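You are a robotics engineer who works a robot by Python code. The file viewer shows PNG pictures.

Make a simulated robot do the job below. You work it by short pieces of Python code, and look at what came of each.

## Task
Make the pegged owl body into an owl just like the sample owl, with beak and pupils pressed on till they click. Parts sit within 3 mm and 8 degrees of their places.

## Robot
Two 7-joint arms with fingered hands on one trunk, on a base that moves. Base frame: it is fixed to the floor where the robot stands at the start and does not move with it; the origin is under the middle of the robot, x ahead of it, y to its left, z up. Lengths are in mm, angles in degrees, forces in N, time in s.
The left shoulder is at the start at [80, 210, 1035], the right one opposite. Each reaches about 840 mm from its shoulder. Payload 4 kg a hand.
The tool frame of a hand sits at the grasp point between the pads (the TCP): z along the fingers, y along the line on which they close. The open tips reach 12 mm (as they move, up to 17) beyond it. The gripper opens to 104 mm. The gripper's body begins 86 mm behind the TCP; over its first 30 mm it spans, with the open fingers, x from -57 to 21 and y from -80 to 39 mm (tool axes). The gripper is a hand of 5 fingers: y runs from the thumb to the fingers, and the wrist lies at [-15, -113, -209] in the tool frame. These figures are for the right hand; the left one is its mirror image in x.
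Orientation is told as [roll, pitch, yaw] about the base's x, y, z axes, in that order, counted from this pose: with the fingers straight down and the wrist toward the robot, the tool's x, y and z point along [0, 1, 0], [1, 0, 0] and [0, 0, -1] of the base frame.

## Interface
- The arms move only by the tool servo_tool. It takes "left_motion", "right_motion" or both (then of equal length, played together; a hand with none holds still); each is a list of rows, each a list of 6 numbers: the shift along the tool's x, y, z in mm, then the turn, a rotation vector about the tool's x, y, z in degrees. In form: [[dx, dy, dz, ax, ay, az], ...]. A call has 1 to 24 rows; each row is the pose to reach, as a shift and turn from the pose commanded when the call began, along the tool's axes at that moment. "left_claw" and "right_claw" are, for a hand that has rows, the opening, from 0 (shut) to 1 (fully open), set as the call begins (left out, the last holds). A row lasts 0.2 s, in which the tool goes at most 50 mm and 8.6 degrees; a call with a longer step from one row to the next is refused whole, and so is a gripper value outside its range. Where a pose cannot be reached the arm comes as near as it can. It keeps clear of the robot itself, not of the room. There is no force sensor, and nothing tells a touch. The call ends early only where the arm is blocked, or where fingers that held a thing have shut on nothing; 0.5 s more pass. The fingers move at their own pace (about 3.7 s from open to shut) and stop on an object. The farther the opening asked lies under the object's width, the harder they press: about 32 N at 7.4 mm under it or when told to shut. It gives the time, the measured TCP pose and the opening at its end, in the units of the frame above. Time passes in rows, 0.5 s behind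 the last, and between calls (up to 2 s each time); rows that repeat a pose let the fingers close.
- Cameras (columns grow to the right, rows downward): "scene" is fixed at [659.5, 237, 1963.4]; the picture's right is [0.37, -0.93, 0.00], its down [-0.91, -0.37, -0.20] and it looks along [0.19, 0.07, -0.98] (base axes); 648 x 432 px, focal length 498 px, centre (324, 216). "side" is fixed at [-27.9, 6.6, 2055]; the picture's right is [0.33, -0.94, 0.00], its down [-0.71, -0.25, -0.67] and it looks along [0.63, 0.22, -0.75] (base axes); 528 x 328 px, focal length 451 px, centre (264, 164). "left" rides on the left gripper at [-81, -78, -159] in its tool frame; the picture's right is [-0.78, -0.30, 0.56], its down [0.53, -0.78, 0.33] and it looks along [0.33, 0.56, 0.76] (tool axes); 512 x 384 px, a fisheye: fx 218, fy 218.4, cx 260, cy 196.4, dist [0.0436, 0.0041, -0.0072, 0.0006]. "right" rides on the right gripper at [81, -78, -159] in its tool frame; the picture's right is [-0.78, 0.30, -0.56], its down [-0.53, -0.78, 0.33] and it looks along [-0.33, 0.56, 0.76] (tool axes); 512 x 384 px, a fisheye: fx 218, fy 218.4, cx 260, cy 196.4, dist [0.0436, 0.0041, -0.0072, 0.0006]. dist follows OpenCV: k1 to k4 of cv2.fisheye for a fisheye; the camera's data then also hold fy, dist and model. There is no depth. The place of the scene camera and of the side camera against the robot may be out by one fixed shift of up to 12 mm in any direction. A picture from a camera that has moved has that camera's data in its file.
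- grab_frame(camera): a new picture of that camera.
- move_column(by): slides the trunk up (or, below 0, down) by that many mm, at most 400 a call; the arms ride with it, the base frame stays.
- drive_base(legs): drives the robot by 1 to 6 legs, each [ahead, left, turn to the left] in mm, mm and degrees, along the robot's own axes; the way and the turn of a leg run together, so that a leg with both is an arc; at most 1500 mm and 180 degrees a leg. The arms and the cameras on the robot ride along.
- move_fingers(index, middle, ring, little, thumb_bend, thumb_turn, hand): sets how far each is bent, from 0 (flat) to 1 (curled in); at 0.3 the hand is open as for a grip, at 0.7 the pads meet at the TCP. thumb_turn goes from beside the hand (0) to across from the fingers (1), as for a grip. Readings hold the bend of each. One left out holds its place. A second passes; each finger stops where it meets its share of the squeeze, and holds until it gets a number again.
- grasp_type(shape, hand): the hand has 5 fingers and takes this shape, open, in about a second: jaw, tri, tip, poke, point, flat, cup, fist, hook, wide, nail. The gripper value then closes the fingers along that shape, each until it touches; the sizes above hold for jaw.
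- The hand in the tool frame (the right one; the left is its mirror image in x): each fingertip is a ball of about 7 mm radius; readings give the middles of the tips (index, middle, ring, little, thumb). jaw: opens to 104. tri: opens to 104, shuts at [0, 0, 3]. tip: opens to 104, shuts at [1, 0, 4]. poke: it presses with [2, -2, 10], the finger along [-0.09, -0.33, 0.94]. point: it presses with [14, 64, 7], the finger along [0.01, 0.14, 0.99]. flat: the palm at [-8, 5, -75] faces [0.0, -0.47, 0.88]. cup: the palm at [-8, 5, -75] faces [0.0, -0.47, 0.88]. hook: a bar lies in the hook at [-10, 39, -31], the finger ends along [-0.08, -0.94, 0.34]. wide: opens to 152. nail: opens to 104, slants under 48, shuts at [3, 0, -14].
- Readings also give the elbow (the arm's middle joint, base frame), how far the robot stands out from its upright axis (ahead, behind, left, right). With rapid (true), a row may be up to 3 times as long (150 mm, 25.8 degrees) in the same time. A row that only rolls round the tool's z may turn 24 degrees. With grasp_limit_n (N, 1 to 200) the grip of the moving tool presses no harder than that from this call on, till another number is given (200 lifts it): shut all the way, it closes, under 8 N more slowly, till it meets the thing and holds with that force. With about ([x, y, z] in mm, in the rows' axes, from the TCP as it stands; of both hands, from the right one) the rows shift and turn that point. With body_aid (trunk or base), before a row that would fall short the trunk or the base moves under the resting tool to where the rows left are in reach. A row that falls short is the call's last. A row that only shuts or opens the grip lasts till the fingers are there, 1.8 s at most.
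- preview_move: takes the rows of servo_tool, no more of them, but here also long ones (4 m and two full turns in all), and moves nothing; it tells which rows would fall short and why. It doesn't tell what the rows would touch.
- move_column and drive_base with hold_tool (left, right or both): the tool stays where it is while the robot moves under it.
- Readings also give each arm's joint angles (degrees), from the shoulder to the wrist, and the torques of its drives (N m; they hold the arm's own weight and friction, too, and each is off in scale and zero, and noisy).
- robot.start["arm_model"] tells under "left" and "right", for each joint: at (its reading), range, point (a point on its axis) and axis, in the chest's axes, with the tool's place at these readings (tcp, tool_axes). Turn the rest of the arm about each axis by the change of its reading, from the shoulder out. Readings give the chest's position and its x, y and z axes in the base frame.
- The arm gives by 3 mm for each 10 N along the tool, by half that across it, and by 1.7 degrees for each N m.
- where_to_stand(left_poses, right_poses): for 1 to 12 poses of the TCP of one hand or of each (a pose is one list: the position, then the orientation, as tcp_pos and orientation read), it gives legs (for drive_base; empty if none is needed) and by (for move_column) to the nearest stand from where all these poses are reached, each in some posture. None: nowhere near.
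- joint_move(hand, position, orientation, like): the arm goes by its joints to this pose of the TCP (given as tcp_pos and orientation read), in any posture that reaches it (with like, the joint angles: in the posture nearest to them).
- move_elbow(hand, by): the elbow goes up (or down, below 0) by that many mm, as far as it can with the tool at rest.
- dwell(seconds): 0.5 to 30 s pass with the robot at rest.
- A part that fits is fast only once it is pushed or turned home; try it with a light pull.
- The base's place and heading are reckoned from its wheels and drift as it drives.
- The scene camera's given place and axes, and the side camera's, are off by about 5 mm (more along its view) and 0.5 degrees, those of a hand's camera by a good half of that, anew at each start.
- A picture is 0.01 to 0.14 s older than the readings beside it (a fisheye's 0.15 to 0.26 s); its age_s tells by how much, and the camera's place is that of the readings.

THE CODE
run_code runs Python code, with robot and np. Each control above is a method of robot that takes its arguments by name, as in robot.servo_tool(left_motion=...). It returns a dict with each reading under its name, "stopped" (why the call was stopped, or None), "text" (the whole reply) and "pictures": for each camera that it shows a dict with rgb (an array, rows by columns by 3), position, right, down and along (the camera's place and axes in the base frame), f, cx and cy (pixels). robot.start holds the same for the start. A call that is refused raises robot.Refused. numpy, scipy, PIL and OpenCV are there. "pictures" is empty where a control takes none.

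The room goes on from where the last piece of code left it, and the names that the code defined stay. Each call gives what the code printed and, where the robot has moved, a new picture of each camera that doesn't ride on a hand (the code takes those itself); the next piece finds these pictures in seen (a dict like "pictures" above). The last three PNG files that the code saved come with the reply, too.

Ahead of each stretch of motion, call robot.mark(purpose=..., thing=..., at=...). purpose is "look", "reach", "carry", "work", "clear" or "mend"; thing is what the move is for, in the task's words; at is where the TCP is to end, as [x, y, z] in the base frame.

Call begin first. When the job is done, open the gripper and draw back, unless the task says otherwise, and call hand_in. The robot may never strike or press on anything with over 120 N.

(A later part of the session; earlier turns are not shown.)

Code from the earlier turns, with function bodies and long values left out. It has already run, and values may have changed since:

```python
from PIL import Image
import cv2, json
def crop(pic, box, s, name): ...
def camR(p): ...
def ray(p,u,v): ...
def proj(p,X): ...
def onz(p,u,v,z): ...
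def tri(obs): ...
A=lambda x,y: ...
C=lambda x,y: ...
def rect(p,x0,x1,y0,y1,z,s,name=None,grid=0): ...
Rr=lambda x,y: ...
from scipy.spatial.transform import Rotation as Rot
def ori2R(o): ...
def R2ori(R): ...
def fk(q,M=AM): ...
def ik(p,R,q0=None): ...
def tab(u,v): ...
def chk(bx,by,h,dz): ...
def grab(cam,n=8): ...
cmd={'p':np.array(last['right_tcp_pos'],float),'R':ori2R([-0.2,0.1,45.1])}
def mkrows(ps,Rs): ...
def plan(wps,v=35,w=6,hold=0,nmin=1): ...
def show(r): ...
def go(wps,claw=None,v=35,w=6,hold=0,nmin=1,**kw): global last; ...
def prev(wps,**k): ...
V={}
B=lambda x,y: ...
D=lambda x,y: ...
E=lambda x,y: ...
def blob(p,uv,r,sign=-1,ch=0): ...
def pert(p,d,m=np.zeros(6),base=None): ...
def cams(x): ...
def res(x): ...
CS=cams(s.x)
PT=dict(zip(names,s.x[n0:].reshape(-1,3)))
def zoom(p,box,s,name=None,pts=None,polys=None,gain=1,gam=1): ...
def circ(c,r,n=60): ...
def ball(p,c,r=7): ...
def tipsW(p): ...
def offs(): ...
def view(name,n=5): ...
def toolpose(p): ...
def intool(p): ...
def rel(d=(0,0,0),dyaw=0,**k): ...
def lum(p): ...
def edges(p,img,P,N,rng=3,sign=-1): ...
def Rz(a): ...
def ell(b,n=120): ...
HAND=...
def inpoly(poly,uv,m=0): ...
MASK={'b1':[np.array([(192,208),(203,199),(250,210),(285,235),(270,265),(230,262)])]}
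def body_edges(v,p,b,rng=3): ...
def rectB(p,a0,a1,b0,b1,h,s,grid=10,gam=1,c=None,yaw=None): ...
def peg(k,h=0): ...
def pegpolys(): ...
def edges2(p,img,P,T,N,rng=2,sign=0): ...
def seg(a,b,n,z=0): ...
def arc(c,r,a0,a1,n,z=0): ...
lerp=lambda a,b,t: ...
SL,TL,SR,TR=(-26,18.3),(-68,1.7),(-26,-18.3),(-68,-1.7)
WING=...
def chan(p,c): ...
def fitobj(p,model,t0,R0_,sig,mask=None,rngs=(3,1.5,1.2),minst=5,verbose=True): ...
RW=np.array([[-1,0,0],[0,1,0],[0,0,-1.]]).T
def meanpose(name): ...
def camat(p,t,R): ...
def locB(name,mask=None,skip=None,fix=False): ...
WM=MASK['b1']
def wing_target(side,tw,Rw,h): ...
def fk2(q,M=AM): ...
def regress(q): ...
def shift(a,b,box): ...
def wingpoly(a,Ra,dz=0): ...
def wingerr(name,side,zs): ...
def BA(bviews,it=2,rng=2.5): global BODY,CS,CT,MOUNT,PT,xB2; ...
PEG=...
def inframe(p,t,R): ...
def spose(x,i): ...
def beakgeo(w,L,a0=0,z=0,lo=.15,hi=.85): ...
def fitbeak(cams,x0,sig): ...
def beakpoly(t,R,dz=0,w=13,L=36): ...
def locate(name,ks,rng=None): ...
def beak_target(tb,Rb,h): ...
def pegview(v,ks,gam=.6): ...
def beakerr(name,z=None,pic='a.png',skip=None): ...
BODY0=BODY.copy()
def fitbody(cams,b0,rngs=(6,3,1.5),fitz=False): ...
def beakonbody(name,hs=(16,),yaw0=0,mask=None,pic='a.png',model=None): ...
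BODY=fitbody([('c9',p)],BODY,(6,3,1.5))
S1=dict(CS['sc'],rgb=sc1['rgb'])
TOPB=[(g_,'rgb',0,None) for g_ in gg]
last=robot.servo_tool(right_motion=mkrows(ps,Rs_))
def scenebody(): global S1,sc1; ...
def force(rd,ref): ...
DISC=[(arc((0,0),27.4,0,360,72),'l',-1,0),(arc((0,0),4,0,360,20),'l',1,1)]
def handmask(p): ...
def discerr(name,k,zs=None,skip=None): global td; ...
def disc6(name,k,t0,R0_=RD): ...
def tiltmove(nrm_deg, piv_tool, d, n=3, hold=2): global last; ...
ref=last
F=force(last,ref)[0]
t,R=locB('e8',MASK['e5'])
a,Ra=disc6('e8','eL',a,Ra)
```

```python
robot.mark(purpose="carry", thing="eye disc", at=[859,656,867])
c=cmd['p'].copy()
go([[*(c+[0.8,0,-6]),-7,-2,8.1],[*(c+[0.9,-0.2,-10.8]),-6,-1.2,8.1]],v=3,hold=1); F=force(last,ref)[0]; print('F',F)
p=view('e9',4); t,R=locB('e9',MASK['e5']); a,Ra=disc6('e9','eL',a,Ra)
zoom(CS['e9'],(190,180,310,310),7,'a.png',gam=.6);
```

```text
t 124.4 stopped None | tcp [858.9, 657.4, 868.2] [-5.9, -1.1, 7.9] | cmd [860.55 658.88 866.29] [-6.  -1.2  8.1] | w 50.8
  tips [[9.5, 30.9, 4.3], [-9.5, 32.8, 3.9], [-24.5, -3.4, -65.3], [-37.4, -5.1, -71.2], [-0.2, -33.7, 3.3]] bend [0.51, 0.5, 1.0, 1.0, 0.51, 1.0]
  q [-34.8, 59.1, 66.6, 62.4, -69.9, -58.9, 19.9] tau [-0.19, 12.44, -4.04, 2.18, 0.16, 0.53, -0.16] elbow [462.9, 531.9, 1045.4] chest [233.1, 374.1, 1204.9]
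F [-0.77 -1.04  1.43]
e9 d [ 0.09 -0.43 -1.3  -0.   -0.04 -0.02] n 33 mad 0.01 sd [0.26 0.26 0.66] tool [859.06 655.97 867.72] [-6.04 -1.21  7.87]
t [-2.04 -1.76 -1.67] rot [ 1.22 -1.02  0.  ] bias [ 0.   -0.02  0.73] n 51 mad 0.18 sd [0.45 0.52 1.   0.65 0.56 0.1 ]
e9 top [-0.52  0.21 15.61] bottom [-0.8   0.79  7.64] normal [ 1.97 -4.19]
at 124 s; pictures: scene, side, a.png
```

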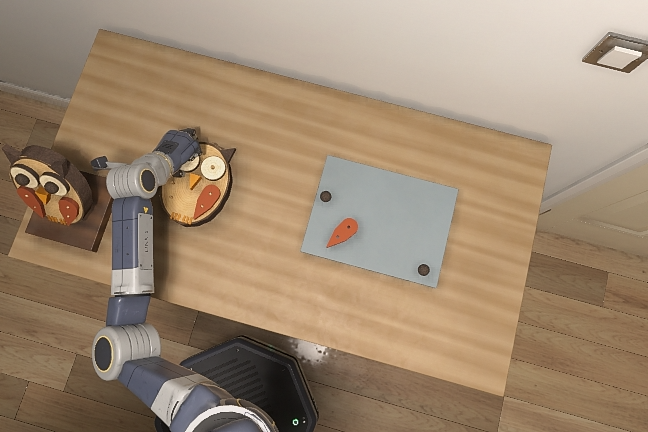

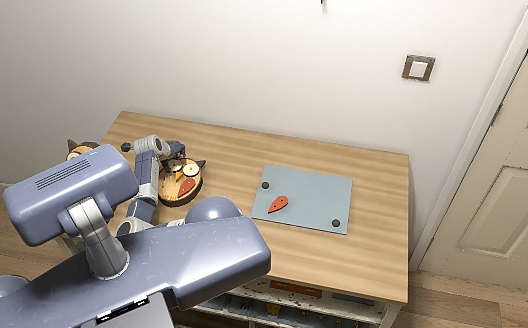

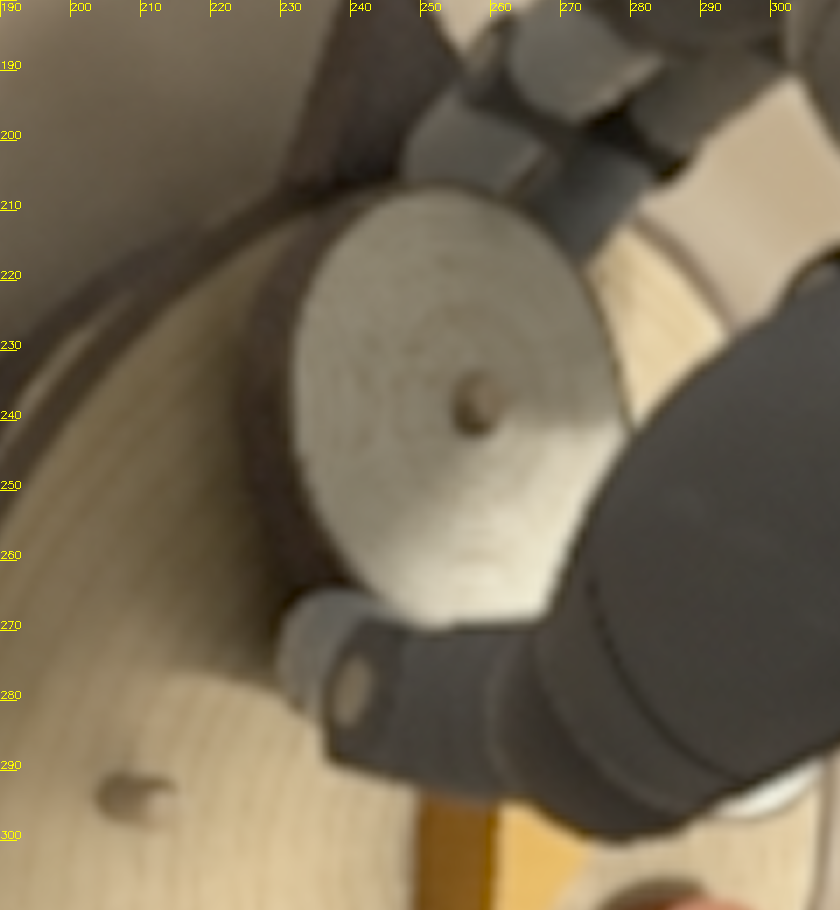

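```python
robot.mark(purpose="clear", thing="eye disc", at=[859,656,897])
rel((0,0,-0.5),claw=0.64,hold=4)
p=view('e10',4); t,R=locB('e10',MASK['e5']); a,Ra=disc6('e10','eL',(peg('eL',8)-t)@R,R.T@Rz(8))
zoom(CS['e10'],(190,180,310,310),7,'a.png',gam=.6)
ang=np.degrees(np.arctan2(*(PT['w1a']-PT['w1b'])[[1,0]])); yw=ang+93
g=PT['w1a']+Rz(ang)@[-14,1.5,0]; print(g,yw)
c=cmd['p'].copy(); o=np.array([-1,-2,0.5])
wp=[[*(c+[0,0,28]),-2,0,9],[853,540,915,0,0,26],[846,330,888,0,0,58],[g[0]-o[0],g[1]-o[1],856,0,0,yw]]
prev(wp)
```

```text
t 126.7 stopped None | tcp [858.2, 657.3, 866.9] [-6.1, -1.3, 8.0] | cmd [860.55 658.88 865.79] [-6.  -1.2  8.1] | w 66.9
  tips [[9.7, 40.7, 4.8], [-9.6, 39.9, 4.4], [-25.3, -7.7, -56.0], [-35.8, -8.6, -62.4], [-0.1, -41.9, 2.8]] bend [0.44, 0.45, 0.95, 0.96, 0.44, 0.99]
  q [-34.8, 58.9, 66.6, 62.4, -69.8, -58.8, 20.1] tau [-0.58, 12.27, -3.72, 2.03, 0.03, 0.06, -0.23] elbow [460.6, 530.9, 1045.5] chest [233.1, 374.1, 1204.9]
e10 d [ 0.12  0.03 -1.24  0.01 -0.03 -0.01] n 33 mad 0.01 sd [0.25 0.21 0.5 ] tool [859.27 656.43 866.18] [-6.08 -1.31  7.98]
t [-2.19 -2.39  3.02] rot [1.76 0.02 0.  ] bias [0.   0.09 0.63] n 84 mad 0.12 sd [0.3  0.36 0.73 0.43 0.45 0.1 ]
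e10 top [-0.75 -0.03  9.4 ] bottom [-0.79  0.21  1.41] normal [ 0.27 -1.74]
[844.7  261.37 838.34] 67.33491189543726
every row is in reach
right fingertips at the last pose, as now bent (base frame): [[852.0, 303.0, 853.0], [868.0, 295.0, 853.0], [865.0, 245.0, 913.0], [874.0, 240.0, 919.0], [828.0, 223.0, 854.0]]
at 127 s; pictures: scene, side, a.png
```

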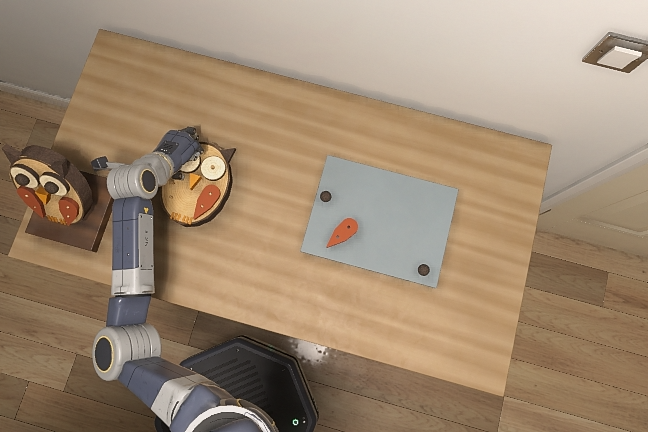

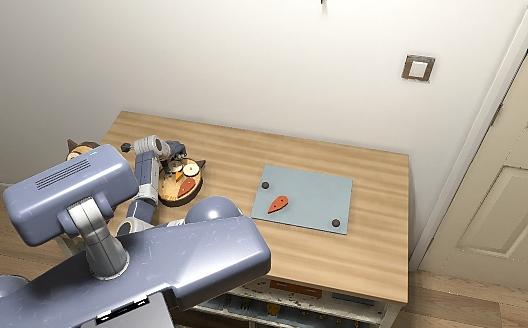

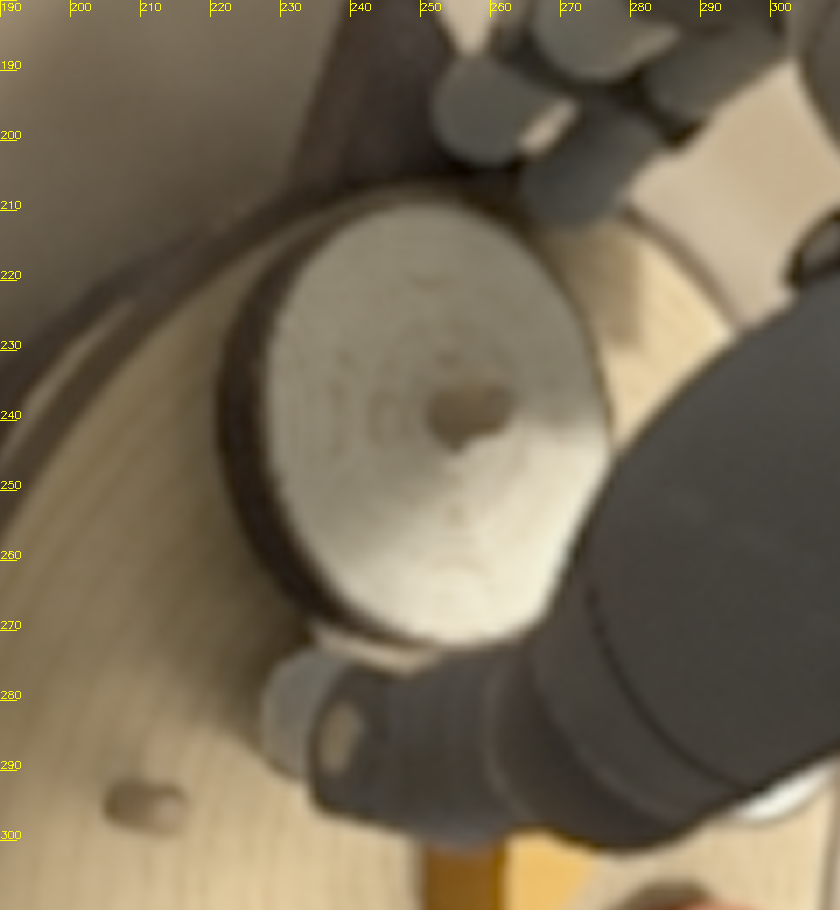

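```python
go(wp[:1],v=12)
robot.mark(purpose="reach", thing="wing", at=[845,261,840])
go(wp[1:],claw=0.52,v=35,w=6,hold=2); ref=last
p=view('f1',5)
def locW(name):
    t0,R0_=meanpose(name); q=intool(V[name]); Rw1=Rz(ang)
    M=[WING[0],WING[1],(seg(lerp(SL,TL,.15),lerp(SL,TL,.93),20),'r',-1,2),(seg(lerp(SR,TR,.93),lerp(SR,TR,.1),20),'r',-1,2),(seg((-68,.7),(-68,-.7),3),'r',-1,2),(arc((2.5,0),20,-90,90,30),'r',-1,2)]
    a_,Ra_=fitobj(q,M,(PT['w1a']-t0)@R0_,R0_.T@Rw1,np.array([2,2,1.2,.05,.05,.3]),mask=handmask(V[name]),minst=3)
    t=PT['w1a']-R0_@a_; print('tool',t,'read',t0); CS[name]=camat(V[name],t,R0_); return t,R0_
t,R=locW('f1'); bs=scenebody()
crop(p,(0,0,512,384),2.5,'a.png')
zoom(S1,(150,125,250,235),8,'b.png',polys=[circ(peg('eR',8),27.4),circ(peg('eL',8),27.4)]);
```

```text
t 127.7 stopped None | tcp [859.4, 658.3, 896.0] [-2.0, -0.3, 8.7] | cmd [860.55 658.88 893.79] [-2.  0.  9.] | w 66.2
  tips [[9.3, 40.4, 4.0], [-9.6, 39.9, 4.4], [-25.3, -7.7, -56.0], [-35.8, -8.6, -62.4], [-0.1, -41.9, 2.8]] bend [0.45, 0.45, 0.95, 0.96, 0.44, 0.99]
  q [-35.2, 62.6, 68.8, 66.8, -66.4, -60.4, 13.4] tau [0.12, 12.98, -4.83, 1.85, -0.02, 0.41, -0.16] elbow [462.6, 540.9, 1061.1] chest [232.5, 374.1, 1205.7]
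t 131.1 stopped None | tcp [845.1, 262.0, 856.3] [0.1, -0.3, 67.1] | cmd [845.7  263.37 856.  ] [ 0.    0.   67.33] | w 53.7
  tips [[9.4, 34.1, 4.5], [-9.2, 34.3, 4.0], [-25.9, -7.7, -54.9], [-36.7, -8.0, -60.8], [0.1, -35.5, 2.8]] bend [0.49, 0.49, 0.95, 0.96, 0.49, 1.0]
  q [22.4, 48.7, 71.0, 83.2, -9.8, -113.5, -105.8] tau [-0.5, 9.92, -2.78, 2.51, 1.06, -0.48, -0.19] elbow [634.4, 380.8, 1003.3] chest [232.9, 371.4, 1206.0]
t [-13.51  -2.29  18.34] rot [-0.    0.01 -0.59] bias [-0.22 -0.36  0.63] n 85 mad 0.1 sd [0.3  0.29 0.67 0.05 0.05 0.13]
tool [845.1  261.24 856.7 ] read [845.59 261.81 856.78]
body [817.1  618.53 853.95   5.25  94.67  72.98] n 100 mad 0.09667646635713732
at 131 s; pictures: scene, side, a.png, b.png
```

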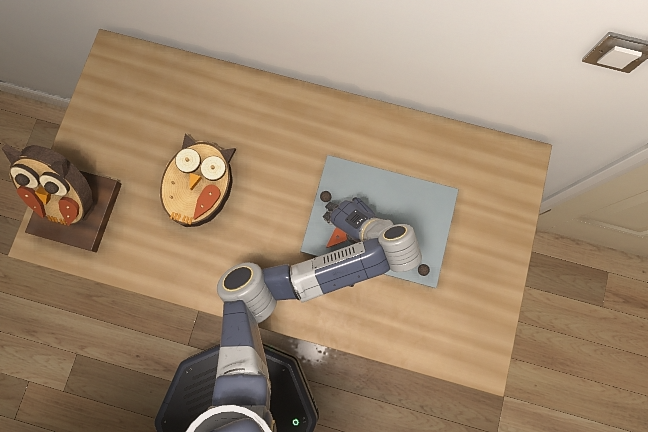

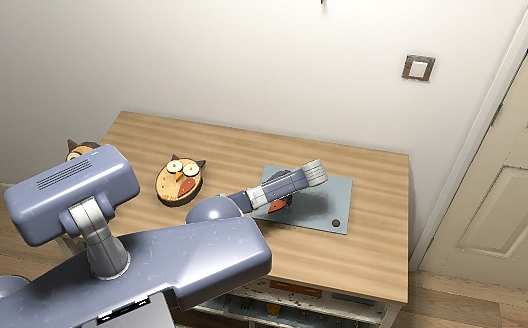

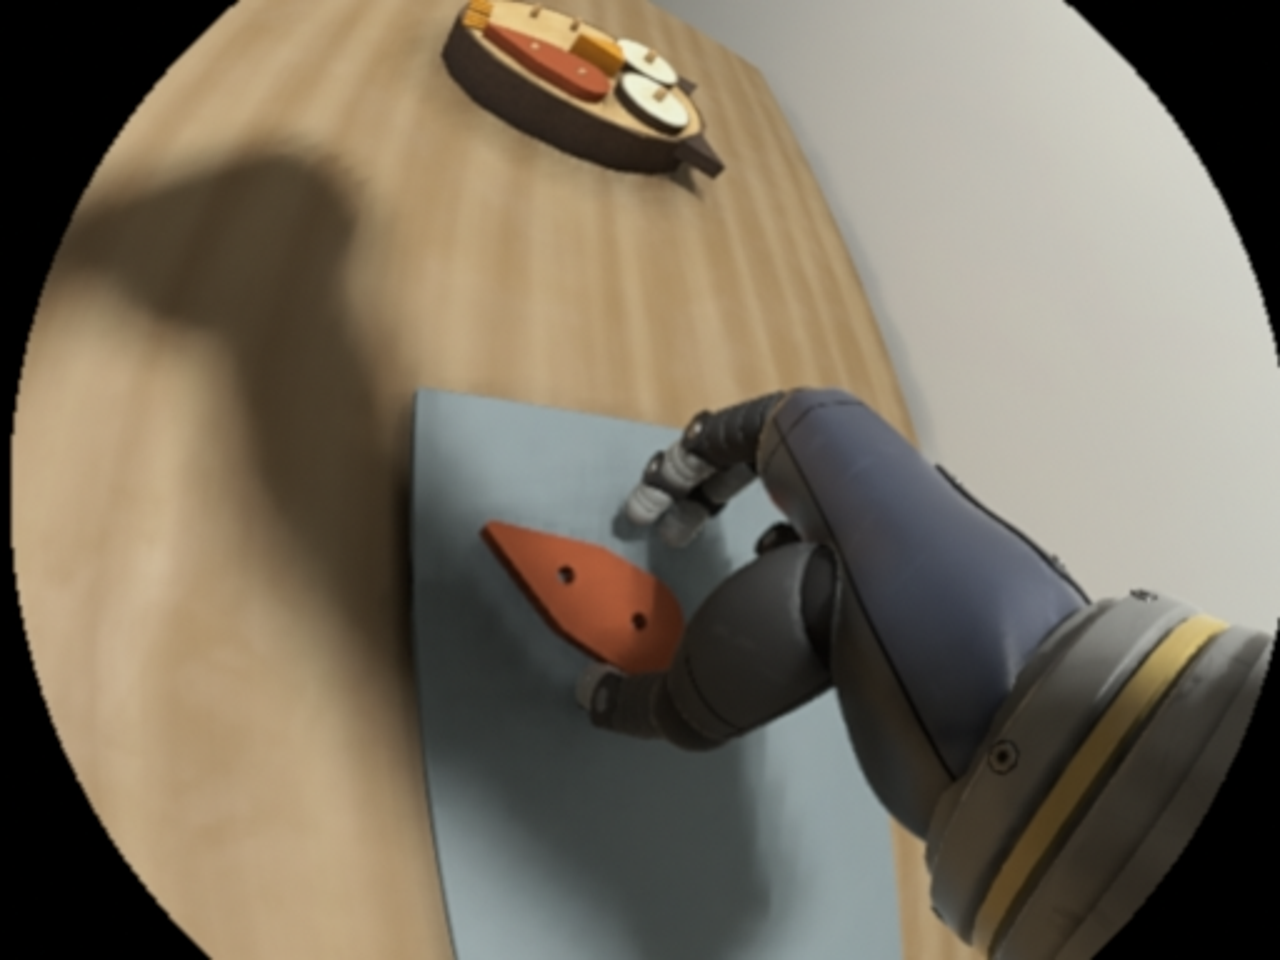

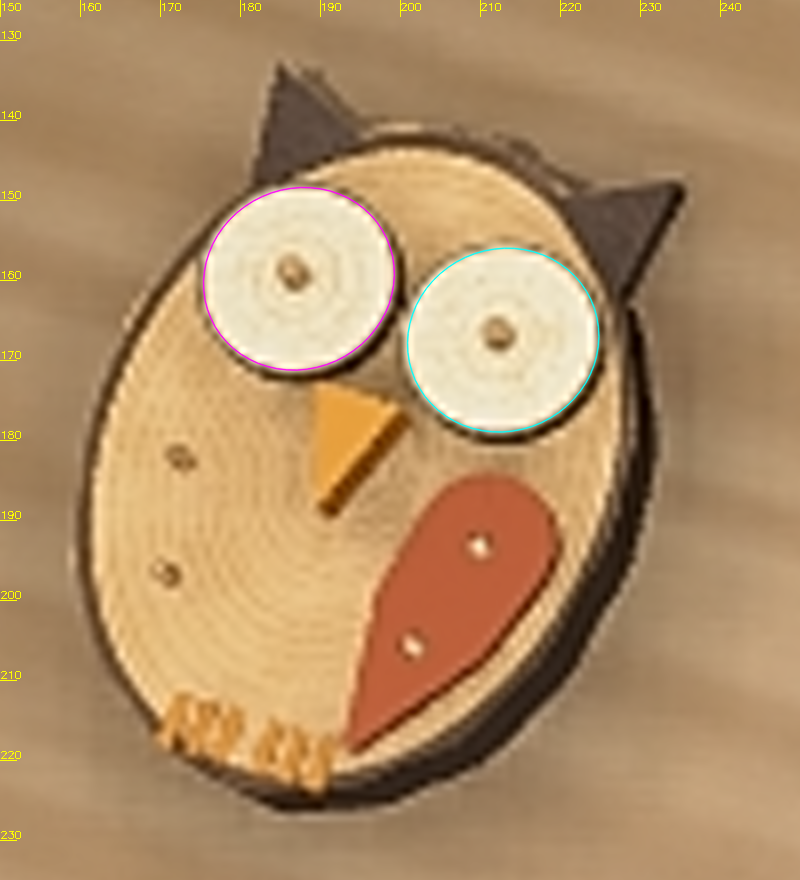

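```python
d=R@np.array([2.3,0,0])
rel((d[0],d[1],-18.0),v=7,hold=1); F=force(last,ref)[0]; print('F',F)
p=view('f2',4); t,R=locW('f2')
```

```text
t 132.8 stopped None | tcp [843.6, 263.0, 840.6] [0.1, -0.2, 67.5] | cmd [843.58 264.26 838.  ] [ 0.    0.   67.33] | w 53.9
  tips [[9.4, 34.1, 4.5], [-9.2, 34.3, 4.0], [-25.9, -7.7, -54.9], [-36.7, -8.0, -60.8], [0.1, -35.5, 2.8]] bend [0.49, 0.49, 0.95, 0.96, 0.49, 1.0]
  q [21.9, 46.9, 71.8, 82.0, -8.5, -111.5, -106.5] tau [-0.78, 8.5, -2.19, 2.02, 0.72, -0.6, -0.21] elbow [627.2, 381.1, 996.3] chest [232.9, 371.2, 1206.0]
F [ 0.95 -0.45  2.93]
t [-16.18  -2.83   1.64] rot [-0.    0.   -0.44] bias [-0.29 -0.3   0.54] n 82 mad 0.08 sd [0.3  0.28 0.6  0.05 0.05 0.12]
tool [842.8  262.75 840.01] read [843.9  263.38 840.51]
at 133 s; pictures: scene, side
```

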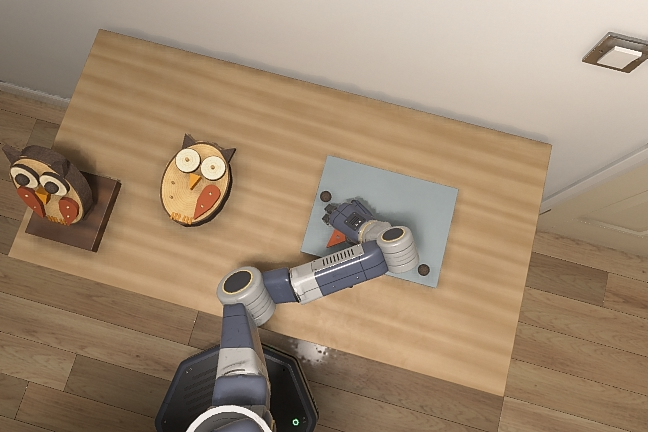

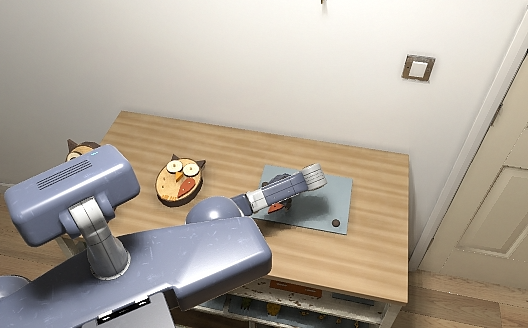

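```python
rel((0,0,0.5),claw=0.0,grasp_limit_n=9,hold=4); print('F',force(last,ref)[0])
p=view('f3',5); q=intool(p)
tw,Rw=fitobj(q,WING,np.array([-16,-3,1.6]),RW@Rz(-3.5),np.array([5,5,.05,.1,.1,5]))
zoom(q,(180,170,310,300),7,'a.png',polys=[wingpoly(tw,Rw)],gam=.7)
BODY[3]=5.2
tt,Rt=wing_target('L',tw,Rw,32); yw=R2ori(Rt)[2]; print(tt,yw)
c=cmd['p'].copy(); o=np.array([-0.3,-2.5,0.5])
wp=[[*(c+[0,0,22]),0,0,67.3],[835,420,897,0,0,78],[795,585,903,0,0,104],[*(tt-o),0,0,yw]]
prev(wp,v=30,w=5); prev(wp+[[*(tt-o-[0,0,25]),0,0,yw]],v=30,w=5)
```

```text
t 135.5 stopped None | tcp [843.2, 263.5, 840.0] [0.2, -0.1, 67.5] | cmd [843.58 264.26 838.5 ] [ 0.    0.   67.33] | w 31.4
  tips [[8.5, 20.3, 3.8], [-8.6, 22.5, 3.6], [-24.9, -5.9, -65.4], [-35.5, -6.8, -70.1], [-0.4, -26.9, 3.1]] bend [0.59, 0.59, 1.0, 1.0, 0.56, 1.0]
  q [21.8, 46.8, 71.8, 82.1, -8.6, -111.6, -106.4] tau [-0.08, 9.56, -2.76, 2.1, 0.77, -0.48, -0.26] elbow [625.0, 381.4, 998.3] chest [232.8, 371.3, 1206.0]
F [0.47 0.44 1.17]
t [-17.66  -4.34   1.61] rot [-0.01  0.    0.75] bias [-0.32 -0.24  0.  ] n 82 mad 0.11 sd [0.07 0.09 0.05 0.1  0.1  0.14]
[779.62 660.64 887.57] 111.988206966404
every row is in reach
right fingertips at the last pose, as now bent (base frame): [[762.0, 677.0, 885.0], [778.0, 685.0, 885.0], [804.0, 665.0, 954.0], [814.0, 668.0, 959.0], [788.0, 636.0, 886.0]]
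every row is in reach
right fingertips at the last pose, as now bent (base frame): [[762.0, 677.0, 860.0], [778.0, 685.0, 860.0], [804.0, 665.0, 929.0], [814.0, 668.0, 934.0], [788.0, 636.0, 861.0]]
at 136 s; pictures: scene, side, a.png
```

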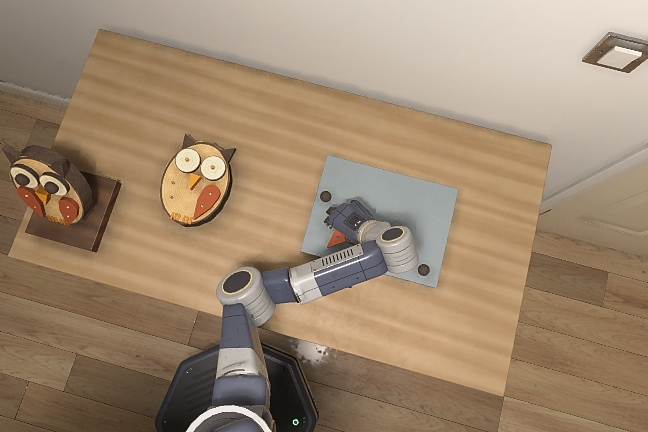

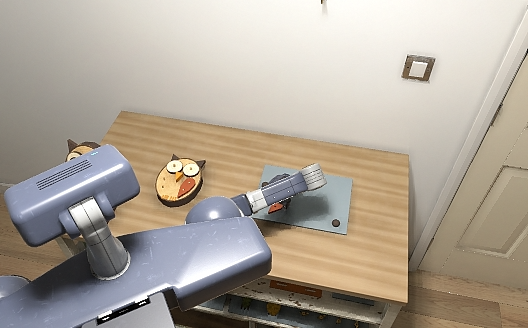

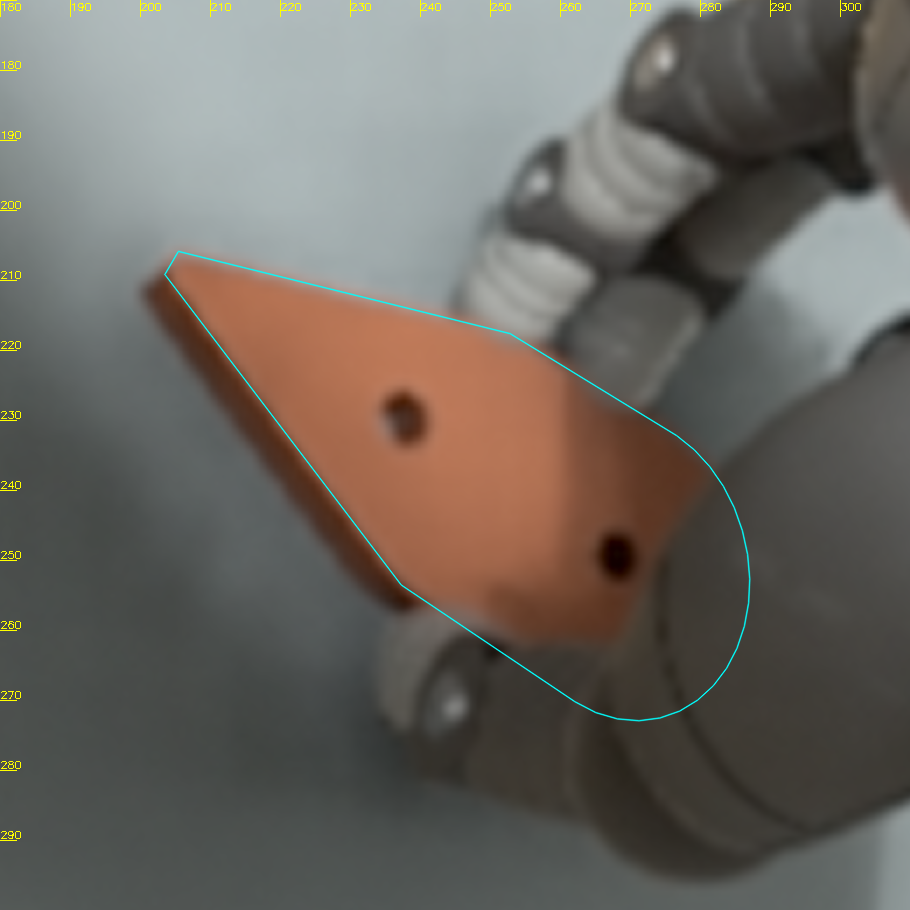

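```python
robot.mark(purpose="carry", thing="wing", at=[float(tt[0]),float(tt[1]),866])
go(wp[:1],v=9)
assert last['right_gripper_width']>28
go(wp[1:],v=30,w=5,hold=2); ref=last
def wingcheck(name,side='L',zs=(1.6,),n=5):
    global tw,Rw
    p=view(name,n); t,R=locB(name,WM); q=intool(p); out=[]
    for z in zs:
        a,Ra=fitobj(q,WING,onz(q,*proj(q,tw)[0],z),Rw,np.array([5,5,.02,.1,.1,5]))
        a=t+R@a; Ra=R@Ra; ea=a-peg(side+'a'); eb=a+Ra@[-34,0,0]-peg(side+'b'); pa=peg(side+'a')-peg(side+'b')
        dy=np.degrees(np.arctan2(Ra[1,0],Ra[0,0])-np.arctan2(pa[1],pa[0])); print('z',z,'a',ea,'b',eb,'yaw',dy); out.append(((ea+eb)/2,dy))
    zoom(CS[name],(140,170,330,360),5.5,'a.png',polys=[ell(BODY)[0],wingpoly(a,Ra)],pts=[peg(j,10) for j in ('La','Lb','Ra','Rb')],gam=.8)
    return out[0]
e,dy=wingcheck('f4')
```

```text
t 136.5 stopped None | tcp [842.3, 262.5, 861.2] [0.1, -0.1, 67.5] | cmd [843.58 264.26 860.5 ] [ 0.   0.  67.3] | w 31.6
  tips [[8.5, 20.3, 3.8], [-8.6, 22.5, 3.6], [-24.7, -4.8, -65.1], [-36.7, -6.3, -69.9], [-1.4, -27.2, 4.0]] bend [0.59, 0.59, 1.0, 1.0, 0.56, 1.0]
  q [21.9, 49.2, 71.4, 84.2, -10.7, -114.5, -106.3] tau [-0.19, 10.9, -3.2, 2.4, 0.93, -0.7, -0.2] elbow [634.5, 380.9, 1004.3] chest [233.0, 371.3, 1206.4]
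t 141.0 stopped None | tcp [778.5, 661.3, 888.9] [-0.2, -0.1, 111.6] | cmd [779.92 663.14 887.07] [  0.     0.   111.99] | w 31.2
  tips [[8.5, 20.3, 3.8], [-8.6, 22.5, 3.6], [-24.7, -4.8, -65.1], [-37.1, -4.5, -69.3], [-1.4, -27.2, 4.0]] bend [0.59, 0.59, 1.0, 1.0, 0.57, 1.0]
  q [-16.6, 59.3, 58.9, 60.9, -10.5, -101.6, -92.5] tau [-0.78, 13.61, -2.59, 2.57, 1.14, -0.45, -0.26] elbow [542.5, 509.4, 1043.4] chest [233.1, 372.4, 1205.5]
f4 d [-0.96  2.84 -1.2   0.03  0.01  0.03] n 51 mad 0.08 sd [0.25 0.25 0.26] tool [778.03 663.93 887.14] [ -0.3   -0.09 111.73]
t [-17.94  -4.19   1.6 ] rot [-0.   -0.07  1.57] bias [-0.21 -0.13  0.  ] n 82 mad 0.19 sd [0.08 0.1  0.02 0.1  0.13 0.15]
z 1.6 a [-1.37  3.46 31.67] b [-1.09  2.73 31.46] yaw 1.303934786202273
at 141 s; pictures: scene, side, a.png
```

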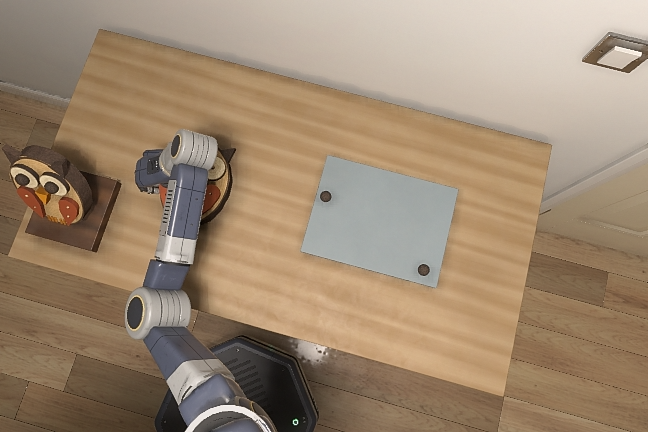

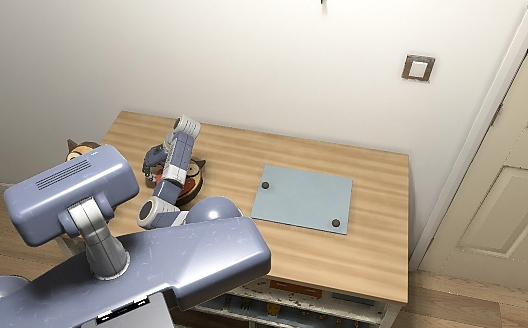

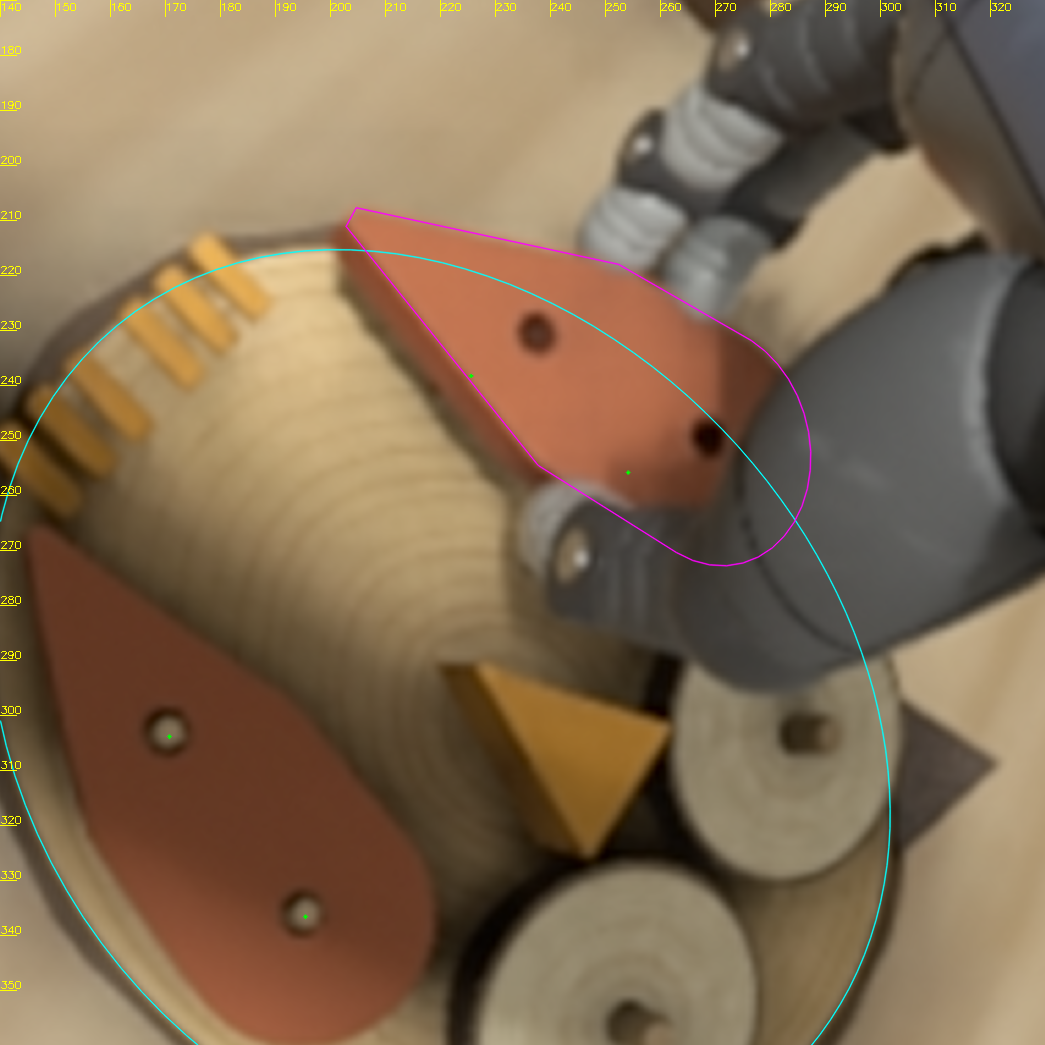

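```python
def toB(X,b=None):
    b=BODY if b is None else b; return (np.array(X)-b[:3])@Rz(b[3])
def frB(X): return np.array(X)@Rz(BODY[3]).T+BODY[:3]
import io,contextlib
LM={}
with contextlib.redirect_stdout(io.StringIO()):
    for v in ('c9','c13','c16','d3','d4','d5','e3','e4'): locB(v)
for k in ('Ra','Rb'):
    ob=[(CS[v],*blob(CS[v],proj(CS[v],peg(k,9.5))[0],3.2,1,1)) for v in ('c9','c13','c16','d3','d4','d5','e3','e4') if not inpoly(HAND,proj(CS[v],peg(k,9.5)),-14)[0]]
    X,rs=tri(ob); LM[k]=toB(X); print(k,LM[k],rs)
for v in ('d3','d4','d5','c16'):
    R0_=Rz(BODY[3]); a,Ra=fitobj(CS[v],TOPB,peg('k',16)+R0_@[9.15,0,0],R0_,np.array([5,5,.05,.1,.1,20]),minst=2,verbose=False); print(v,toB(a),np.degrees(np.arctan2(Ra[1,0],Ra[0,0]))-BODY[3])
a,Ra=fitobj(CS['f4'],TOPB,peg('k',16)+R0_@[9.15,0,0],R0_,np.array([5,5,.05,.1,.1,20]),minst=2,verbose=False); print('f4',toB(a))
for k in ('eL','eR'):
    a,_=fitobj(S1,DISC[:1],peg(k,8),np.eye(3),np.array([5,5,.05,.1,.1,.1]),rngs=(1.5,1),verbose=False); print(k,toB(a))
    a,_=fitobj(CS['f4'],DISC[:1],peg(k,8),np.eye(3),np.array([5,5,.05,.1,.1,.1]),rngs=(1.5,1),verbose=False,mask=[HAND]); print(k,toB(a))
for k in ('Ra','Rb'): print(toB(onz(CS['f4'],*blob(CS['f4'],proj(CS['f4'],frB(LM[k]))[0],3.2,1,1),BODY[2]+LM[k][2])))
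zoom(CS['f4'],(120,190,330,384),6,'a.png',polys=[ell(BODY)[0]],pts=list(body_edges('f4',CS['f4'],BODY,1.5)[1]),gam=.7);
```

```text
Ra [-15.98 -45.58  10.05] [0.2, 0.1, 0.2, 0.0, 0.1]
Rb [-49.02 -37.14  10.27] [0.2, 0.2, 0.2, 0.1, 0.1, 0.1, 0.1, 0.1]
d3 [15.6   0.42 15.99] -0.13107313921718333
d4 [15.59  0.56 15.99] 0.30203892570417157
d5 [15.67  0.61 15.99] 0.3509057494522221
c16 [15.6  0.3 16. ] 0.4893991547193721
f4 [15.76  0.92 16.01]
eL [43.84 31.27  8.  ]
eL [44.33 31.85  8.  ]
eR [ 43.5  -30.48   8.  ]
eR [ 44.86 -30.46   8.  ]
[-15.47 -45.39  10.05]
[-48.71 -36.98  10.27]
at 141 s; pictures: a.png
```

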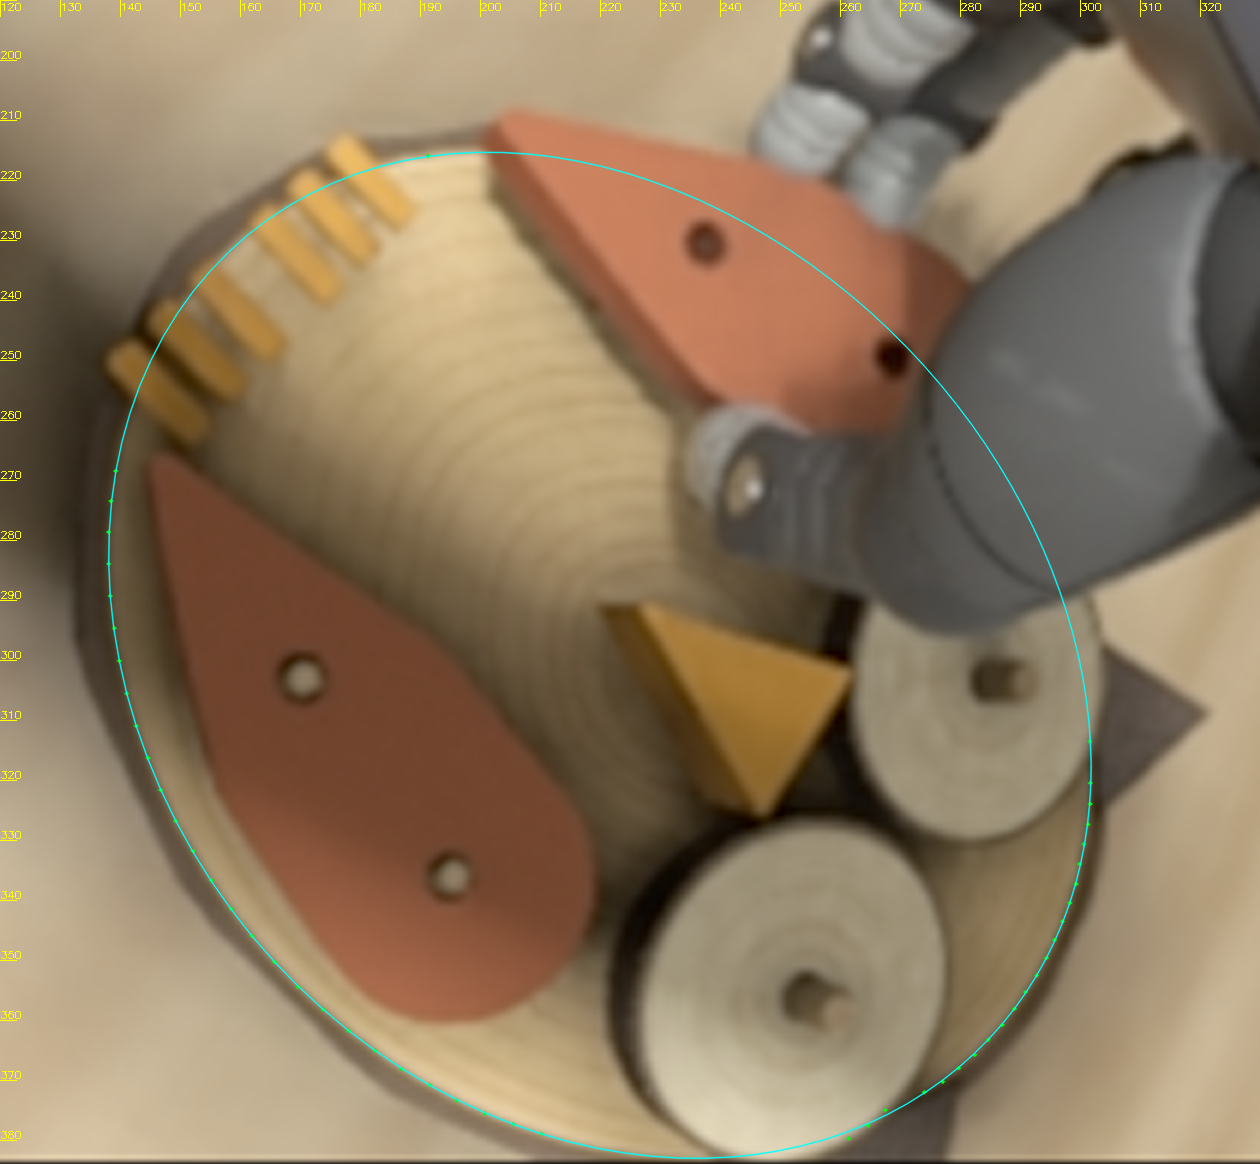

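```python
with contextlib.redirect_stdout(io.StringIO()):
    for v in ('c4','c6','c7','c10','c11','c12','c14','c17','c18','d6','e6','e7'):
        if v in ('c4','c6','c7'):
            Bn=BODY; BODY=BODY0; locB(v); q=inframe(CS[v],BODY0[:3],Rz(BODY0[3])); BODY=Bn; CS[v]=inframe(q,-Rz(BODY[3]).T@BODY[:3],Rz(BODY[3]).T)
        else: locB(v)
def topview(k,vs,h):
    ims=[]
    for v in vs:
        a0,b0=PEG[k]; im=rectB(CS[v],a0-8,a0+8,b0-8,b0+8,h,14,grid=0,gam=1).astype(float).mean(2)[:224,:224]
        im=np.clip((im-im.min())/(im.max()-im.min()+1)*255,0,255).astype(np.uint8); im=np.ascontiguousarray(np.dstack([im]*3))
        cv2.circle(im,(112,112),42 if k[0]=='e' else 35,(0,255,255),1,cv2.LINE_AA); cv2.circle(im,(112,112),2,(255,0,0),-1); cv2.putText(im,v+' '+k,(5,15),0,.5,(255,0,0),1); ims.append(im)
    return np.hstack(ims)
Image.fromarray(np.vstack([topview('La',['c7','c9','c10','d3','d5','e7'],10),topview('Lb',['c4','c9','c13','d3','d5','e7'],10),topview('eL',['c4','c9','c10','c11','d3','f4'],19.5),topview('eR',['c6','c12','c13','c17','d6','f4'],19.5)])).save('a.png')
```

```text
at 141 s; pictures: a.png
```

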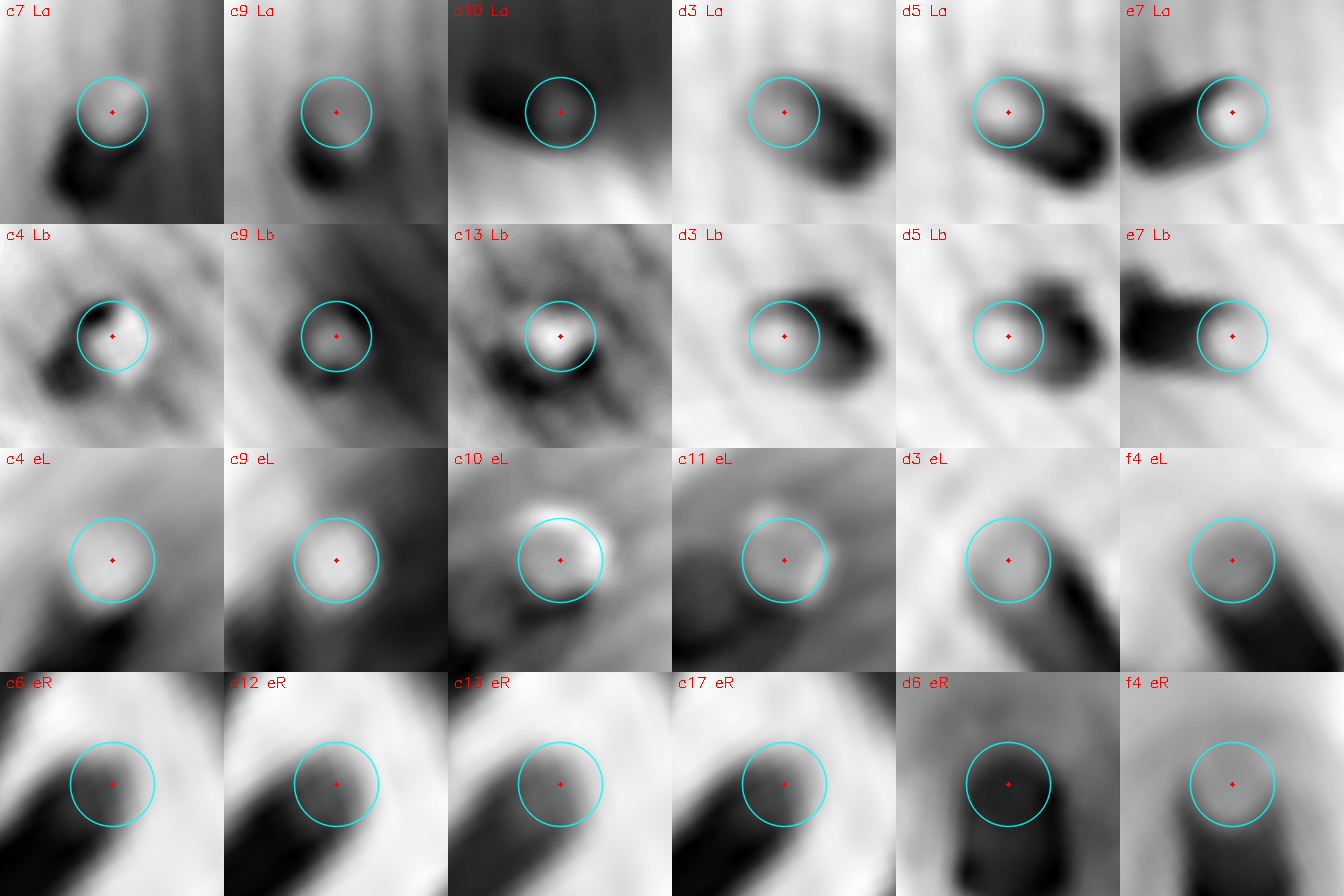

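```python
PEG['eR']=(43.45,-30.65); PEG['eL']=(43.85,31.4); PEG['Lb']=(-48.5,38.0)
bias=np.array([.27,.37,0]); e_=e-bias
rel((-e_[0],-e_[1],-10),dyaw=-dy,v=4,hold=2); ref=last
e,dy=wingcheck('f5'); print(e-bias)
```

```text
t 142.2 stopped None | tcp [780.2, 659.5, 877.8] [-0.1, 0.0, 110.9] | cmd [781.42 660.41 877.07] [  0.     0.   110.68] | w 30.4
  tips [[8.5, 20.3, 3.8], [-8.6, 20.9, 4.1], [-24.7, -4.8, -65.1], [-37.1, -4.5, -69.3], [0.5, -27.2, 3.0]] bend [0.59, 0.59, 1.0, 1.0, 0.57, 1.0]
  q [-16.3, 58.4, 59.2, 60.7, -10.1, -100.6, -92.7] tau [-0.39, 13.52, -2.73, 2.49, 1.04, -0.44, -0.19] elbow [541.0, 504.5, 1039.3] chest [233.1, 372.5, 1205.5]
f5 d [-0.83  1.    0.39  0.03  0.01  0.02] n 49 mad 0.08 sd [0.25 0.26 0.3 ] tool [779.55 659.66 878.6 ] [ -0.19  -0.05 110.99]
t [-17.19  -4.7    1.6 ] rot [ 0.03 -0.04  0.1 ] bias [-0.22 -0.08  0.  ] n 83 mad 0.1 sd [0.06 0.09 0.02 0.1  0.11 0.14]
z 1.6 a [-0.33 -1.79 23.1 ] b [-0.29 -1.26 22.97] yaw -0.8197122181016294
[-0.58 -1.9  23.04]
at 142 s; pictures: scene, side, a.png
```

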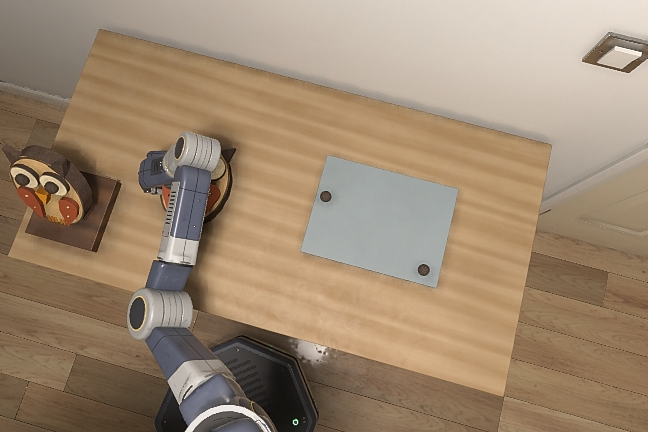

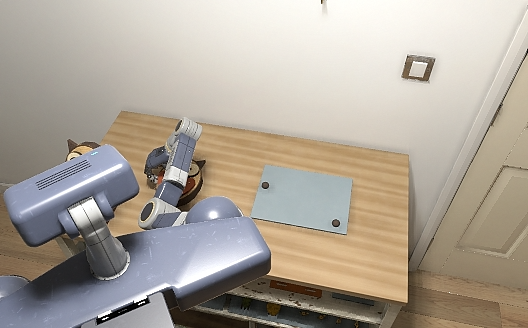

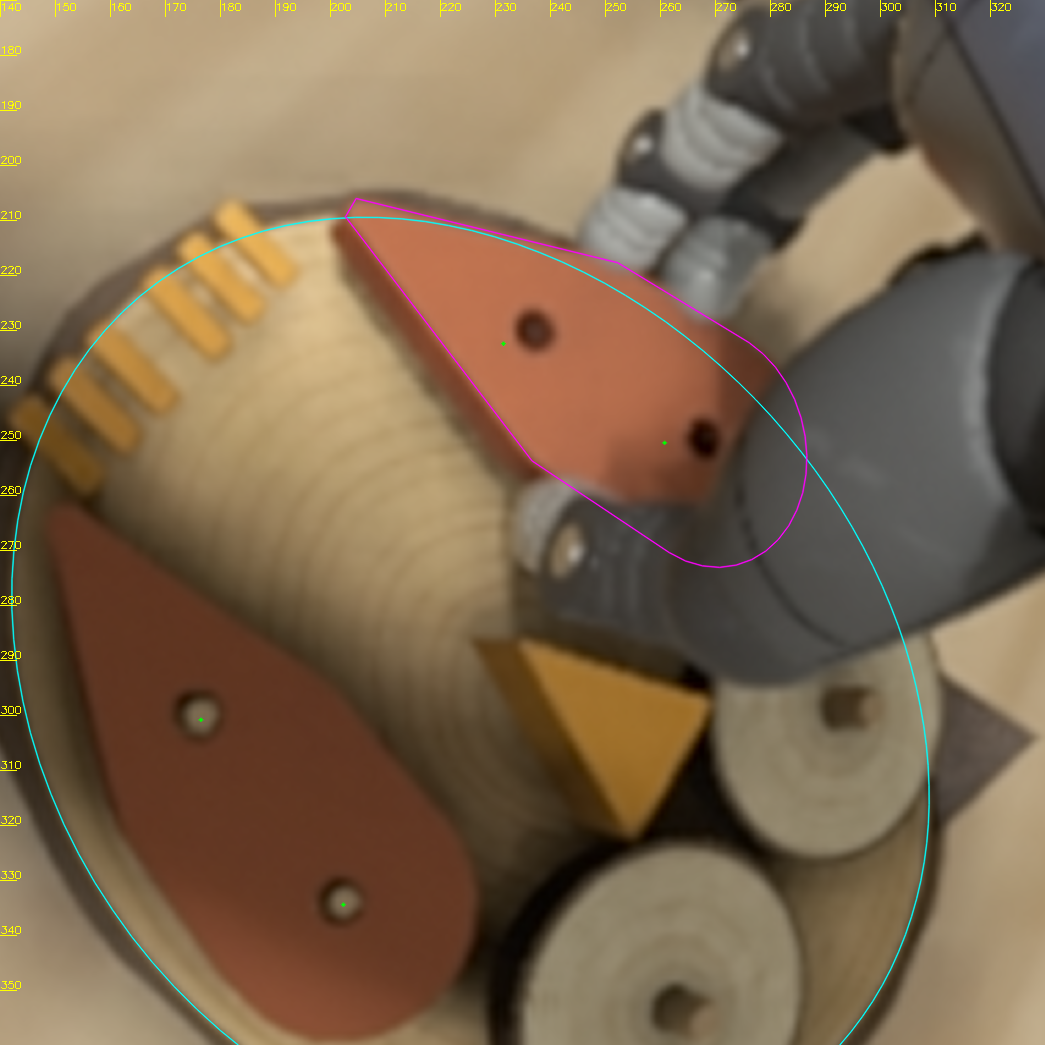

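```python
rel((0.5,1.5,-3.0),dyaw=0.5,nmin=2,hold=2); ref=last
e,dy=wingcheck('f6'); print(e-bias)
```

```text
t 143.1 stopped None | tcp [780.5, 660.5, 875.0] [-0.2, 0.0, 111.0] | cmd [781.92 661.91 874.07] [  0.     0.   111.18] | w 30.6
  tips [[8.5, 20.3, 3.8], [-9.4, 22.3, 3.7], [-24.7, -4.8, -65.1], [-37.1, -4.5, -69.3], [0.5, -27.2, 3.0]] bend [0.59, 0.59, 1.0, 1.0, 0.56, 1.0]
  q [-16.3, 58.1, 59.2, 60.2, -9.9, -100.0, -92.7] tau [0.0, 13.05, -2.5, 2.41, 0.94, -0.25, -0.24] elbow [539.2, 504.6, 1039.5] chest [232.8, 372.4, 1205.6]
f6 d [-1.24  1.07 -0.18  0.02  0.01  0.02] n 50 mad 0.09 sd [0.24 0.24 0.29] tool [779.64 660.83 874.77] [ -0.2   -0.01 111.  ]
t [-17.16  -4.52   1.59] rot [ 0.07 -0.04  0.44] bias [-0.29 -0.17  0.  ] n 83 mad 0.2 sd [0.08 0.1  0.02 0.13 0.11 0.15]
z 1.6 a [-0.34 -0.46 19.28] b [-0.23 -0.14 19.14] yaw -0.4617975889585007
[-0.56 -0.67 19.21]
at 143 s; pictures: scene, side, a.png
```

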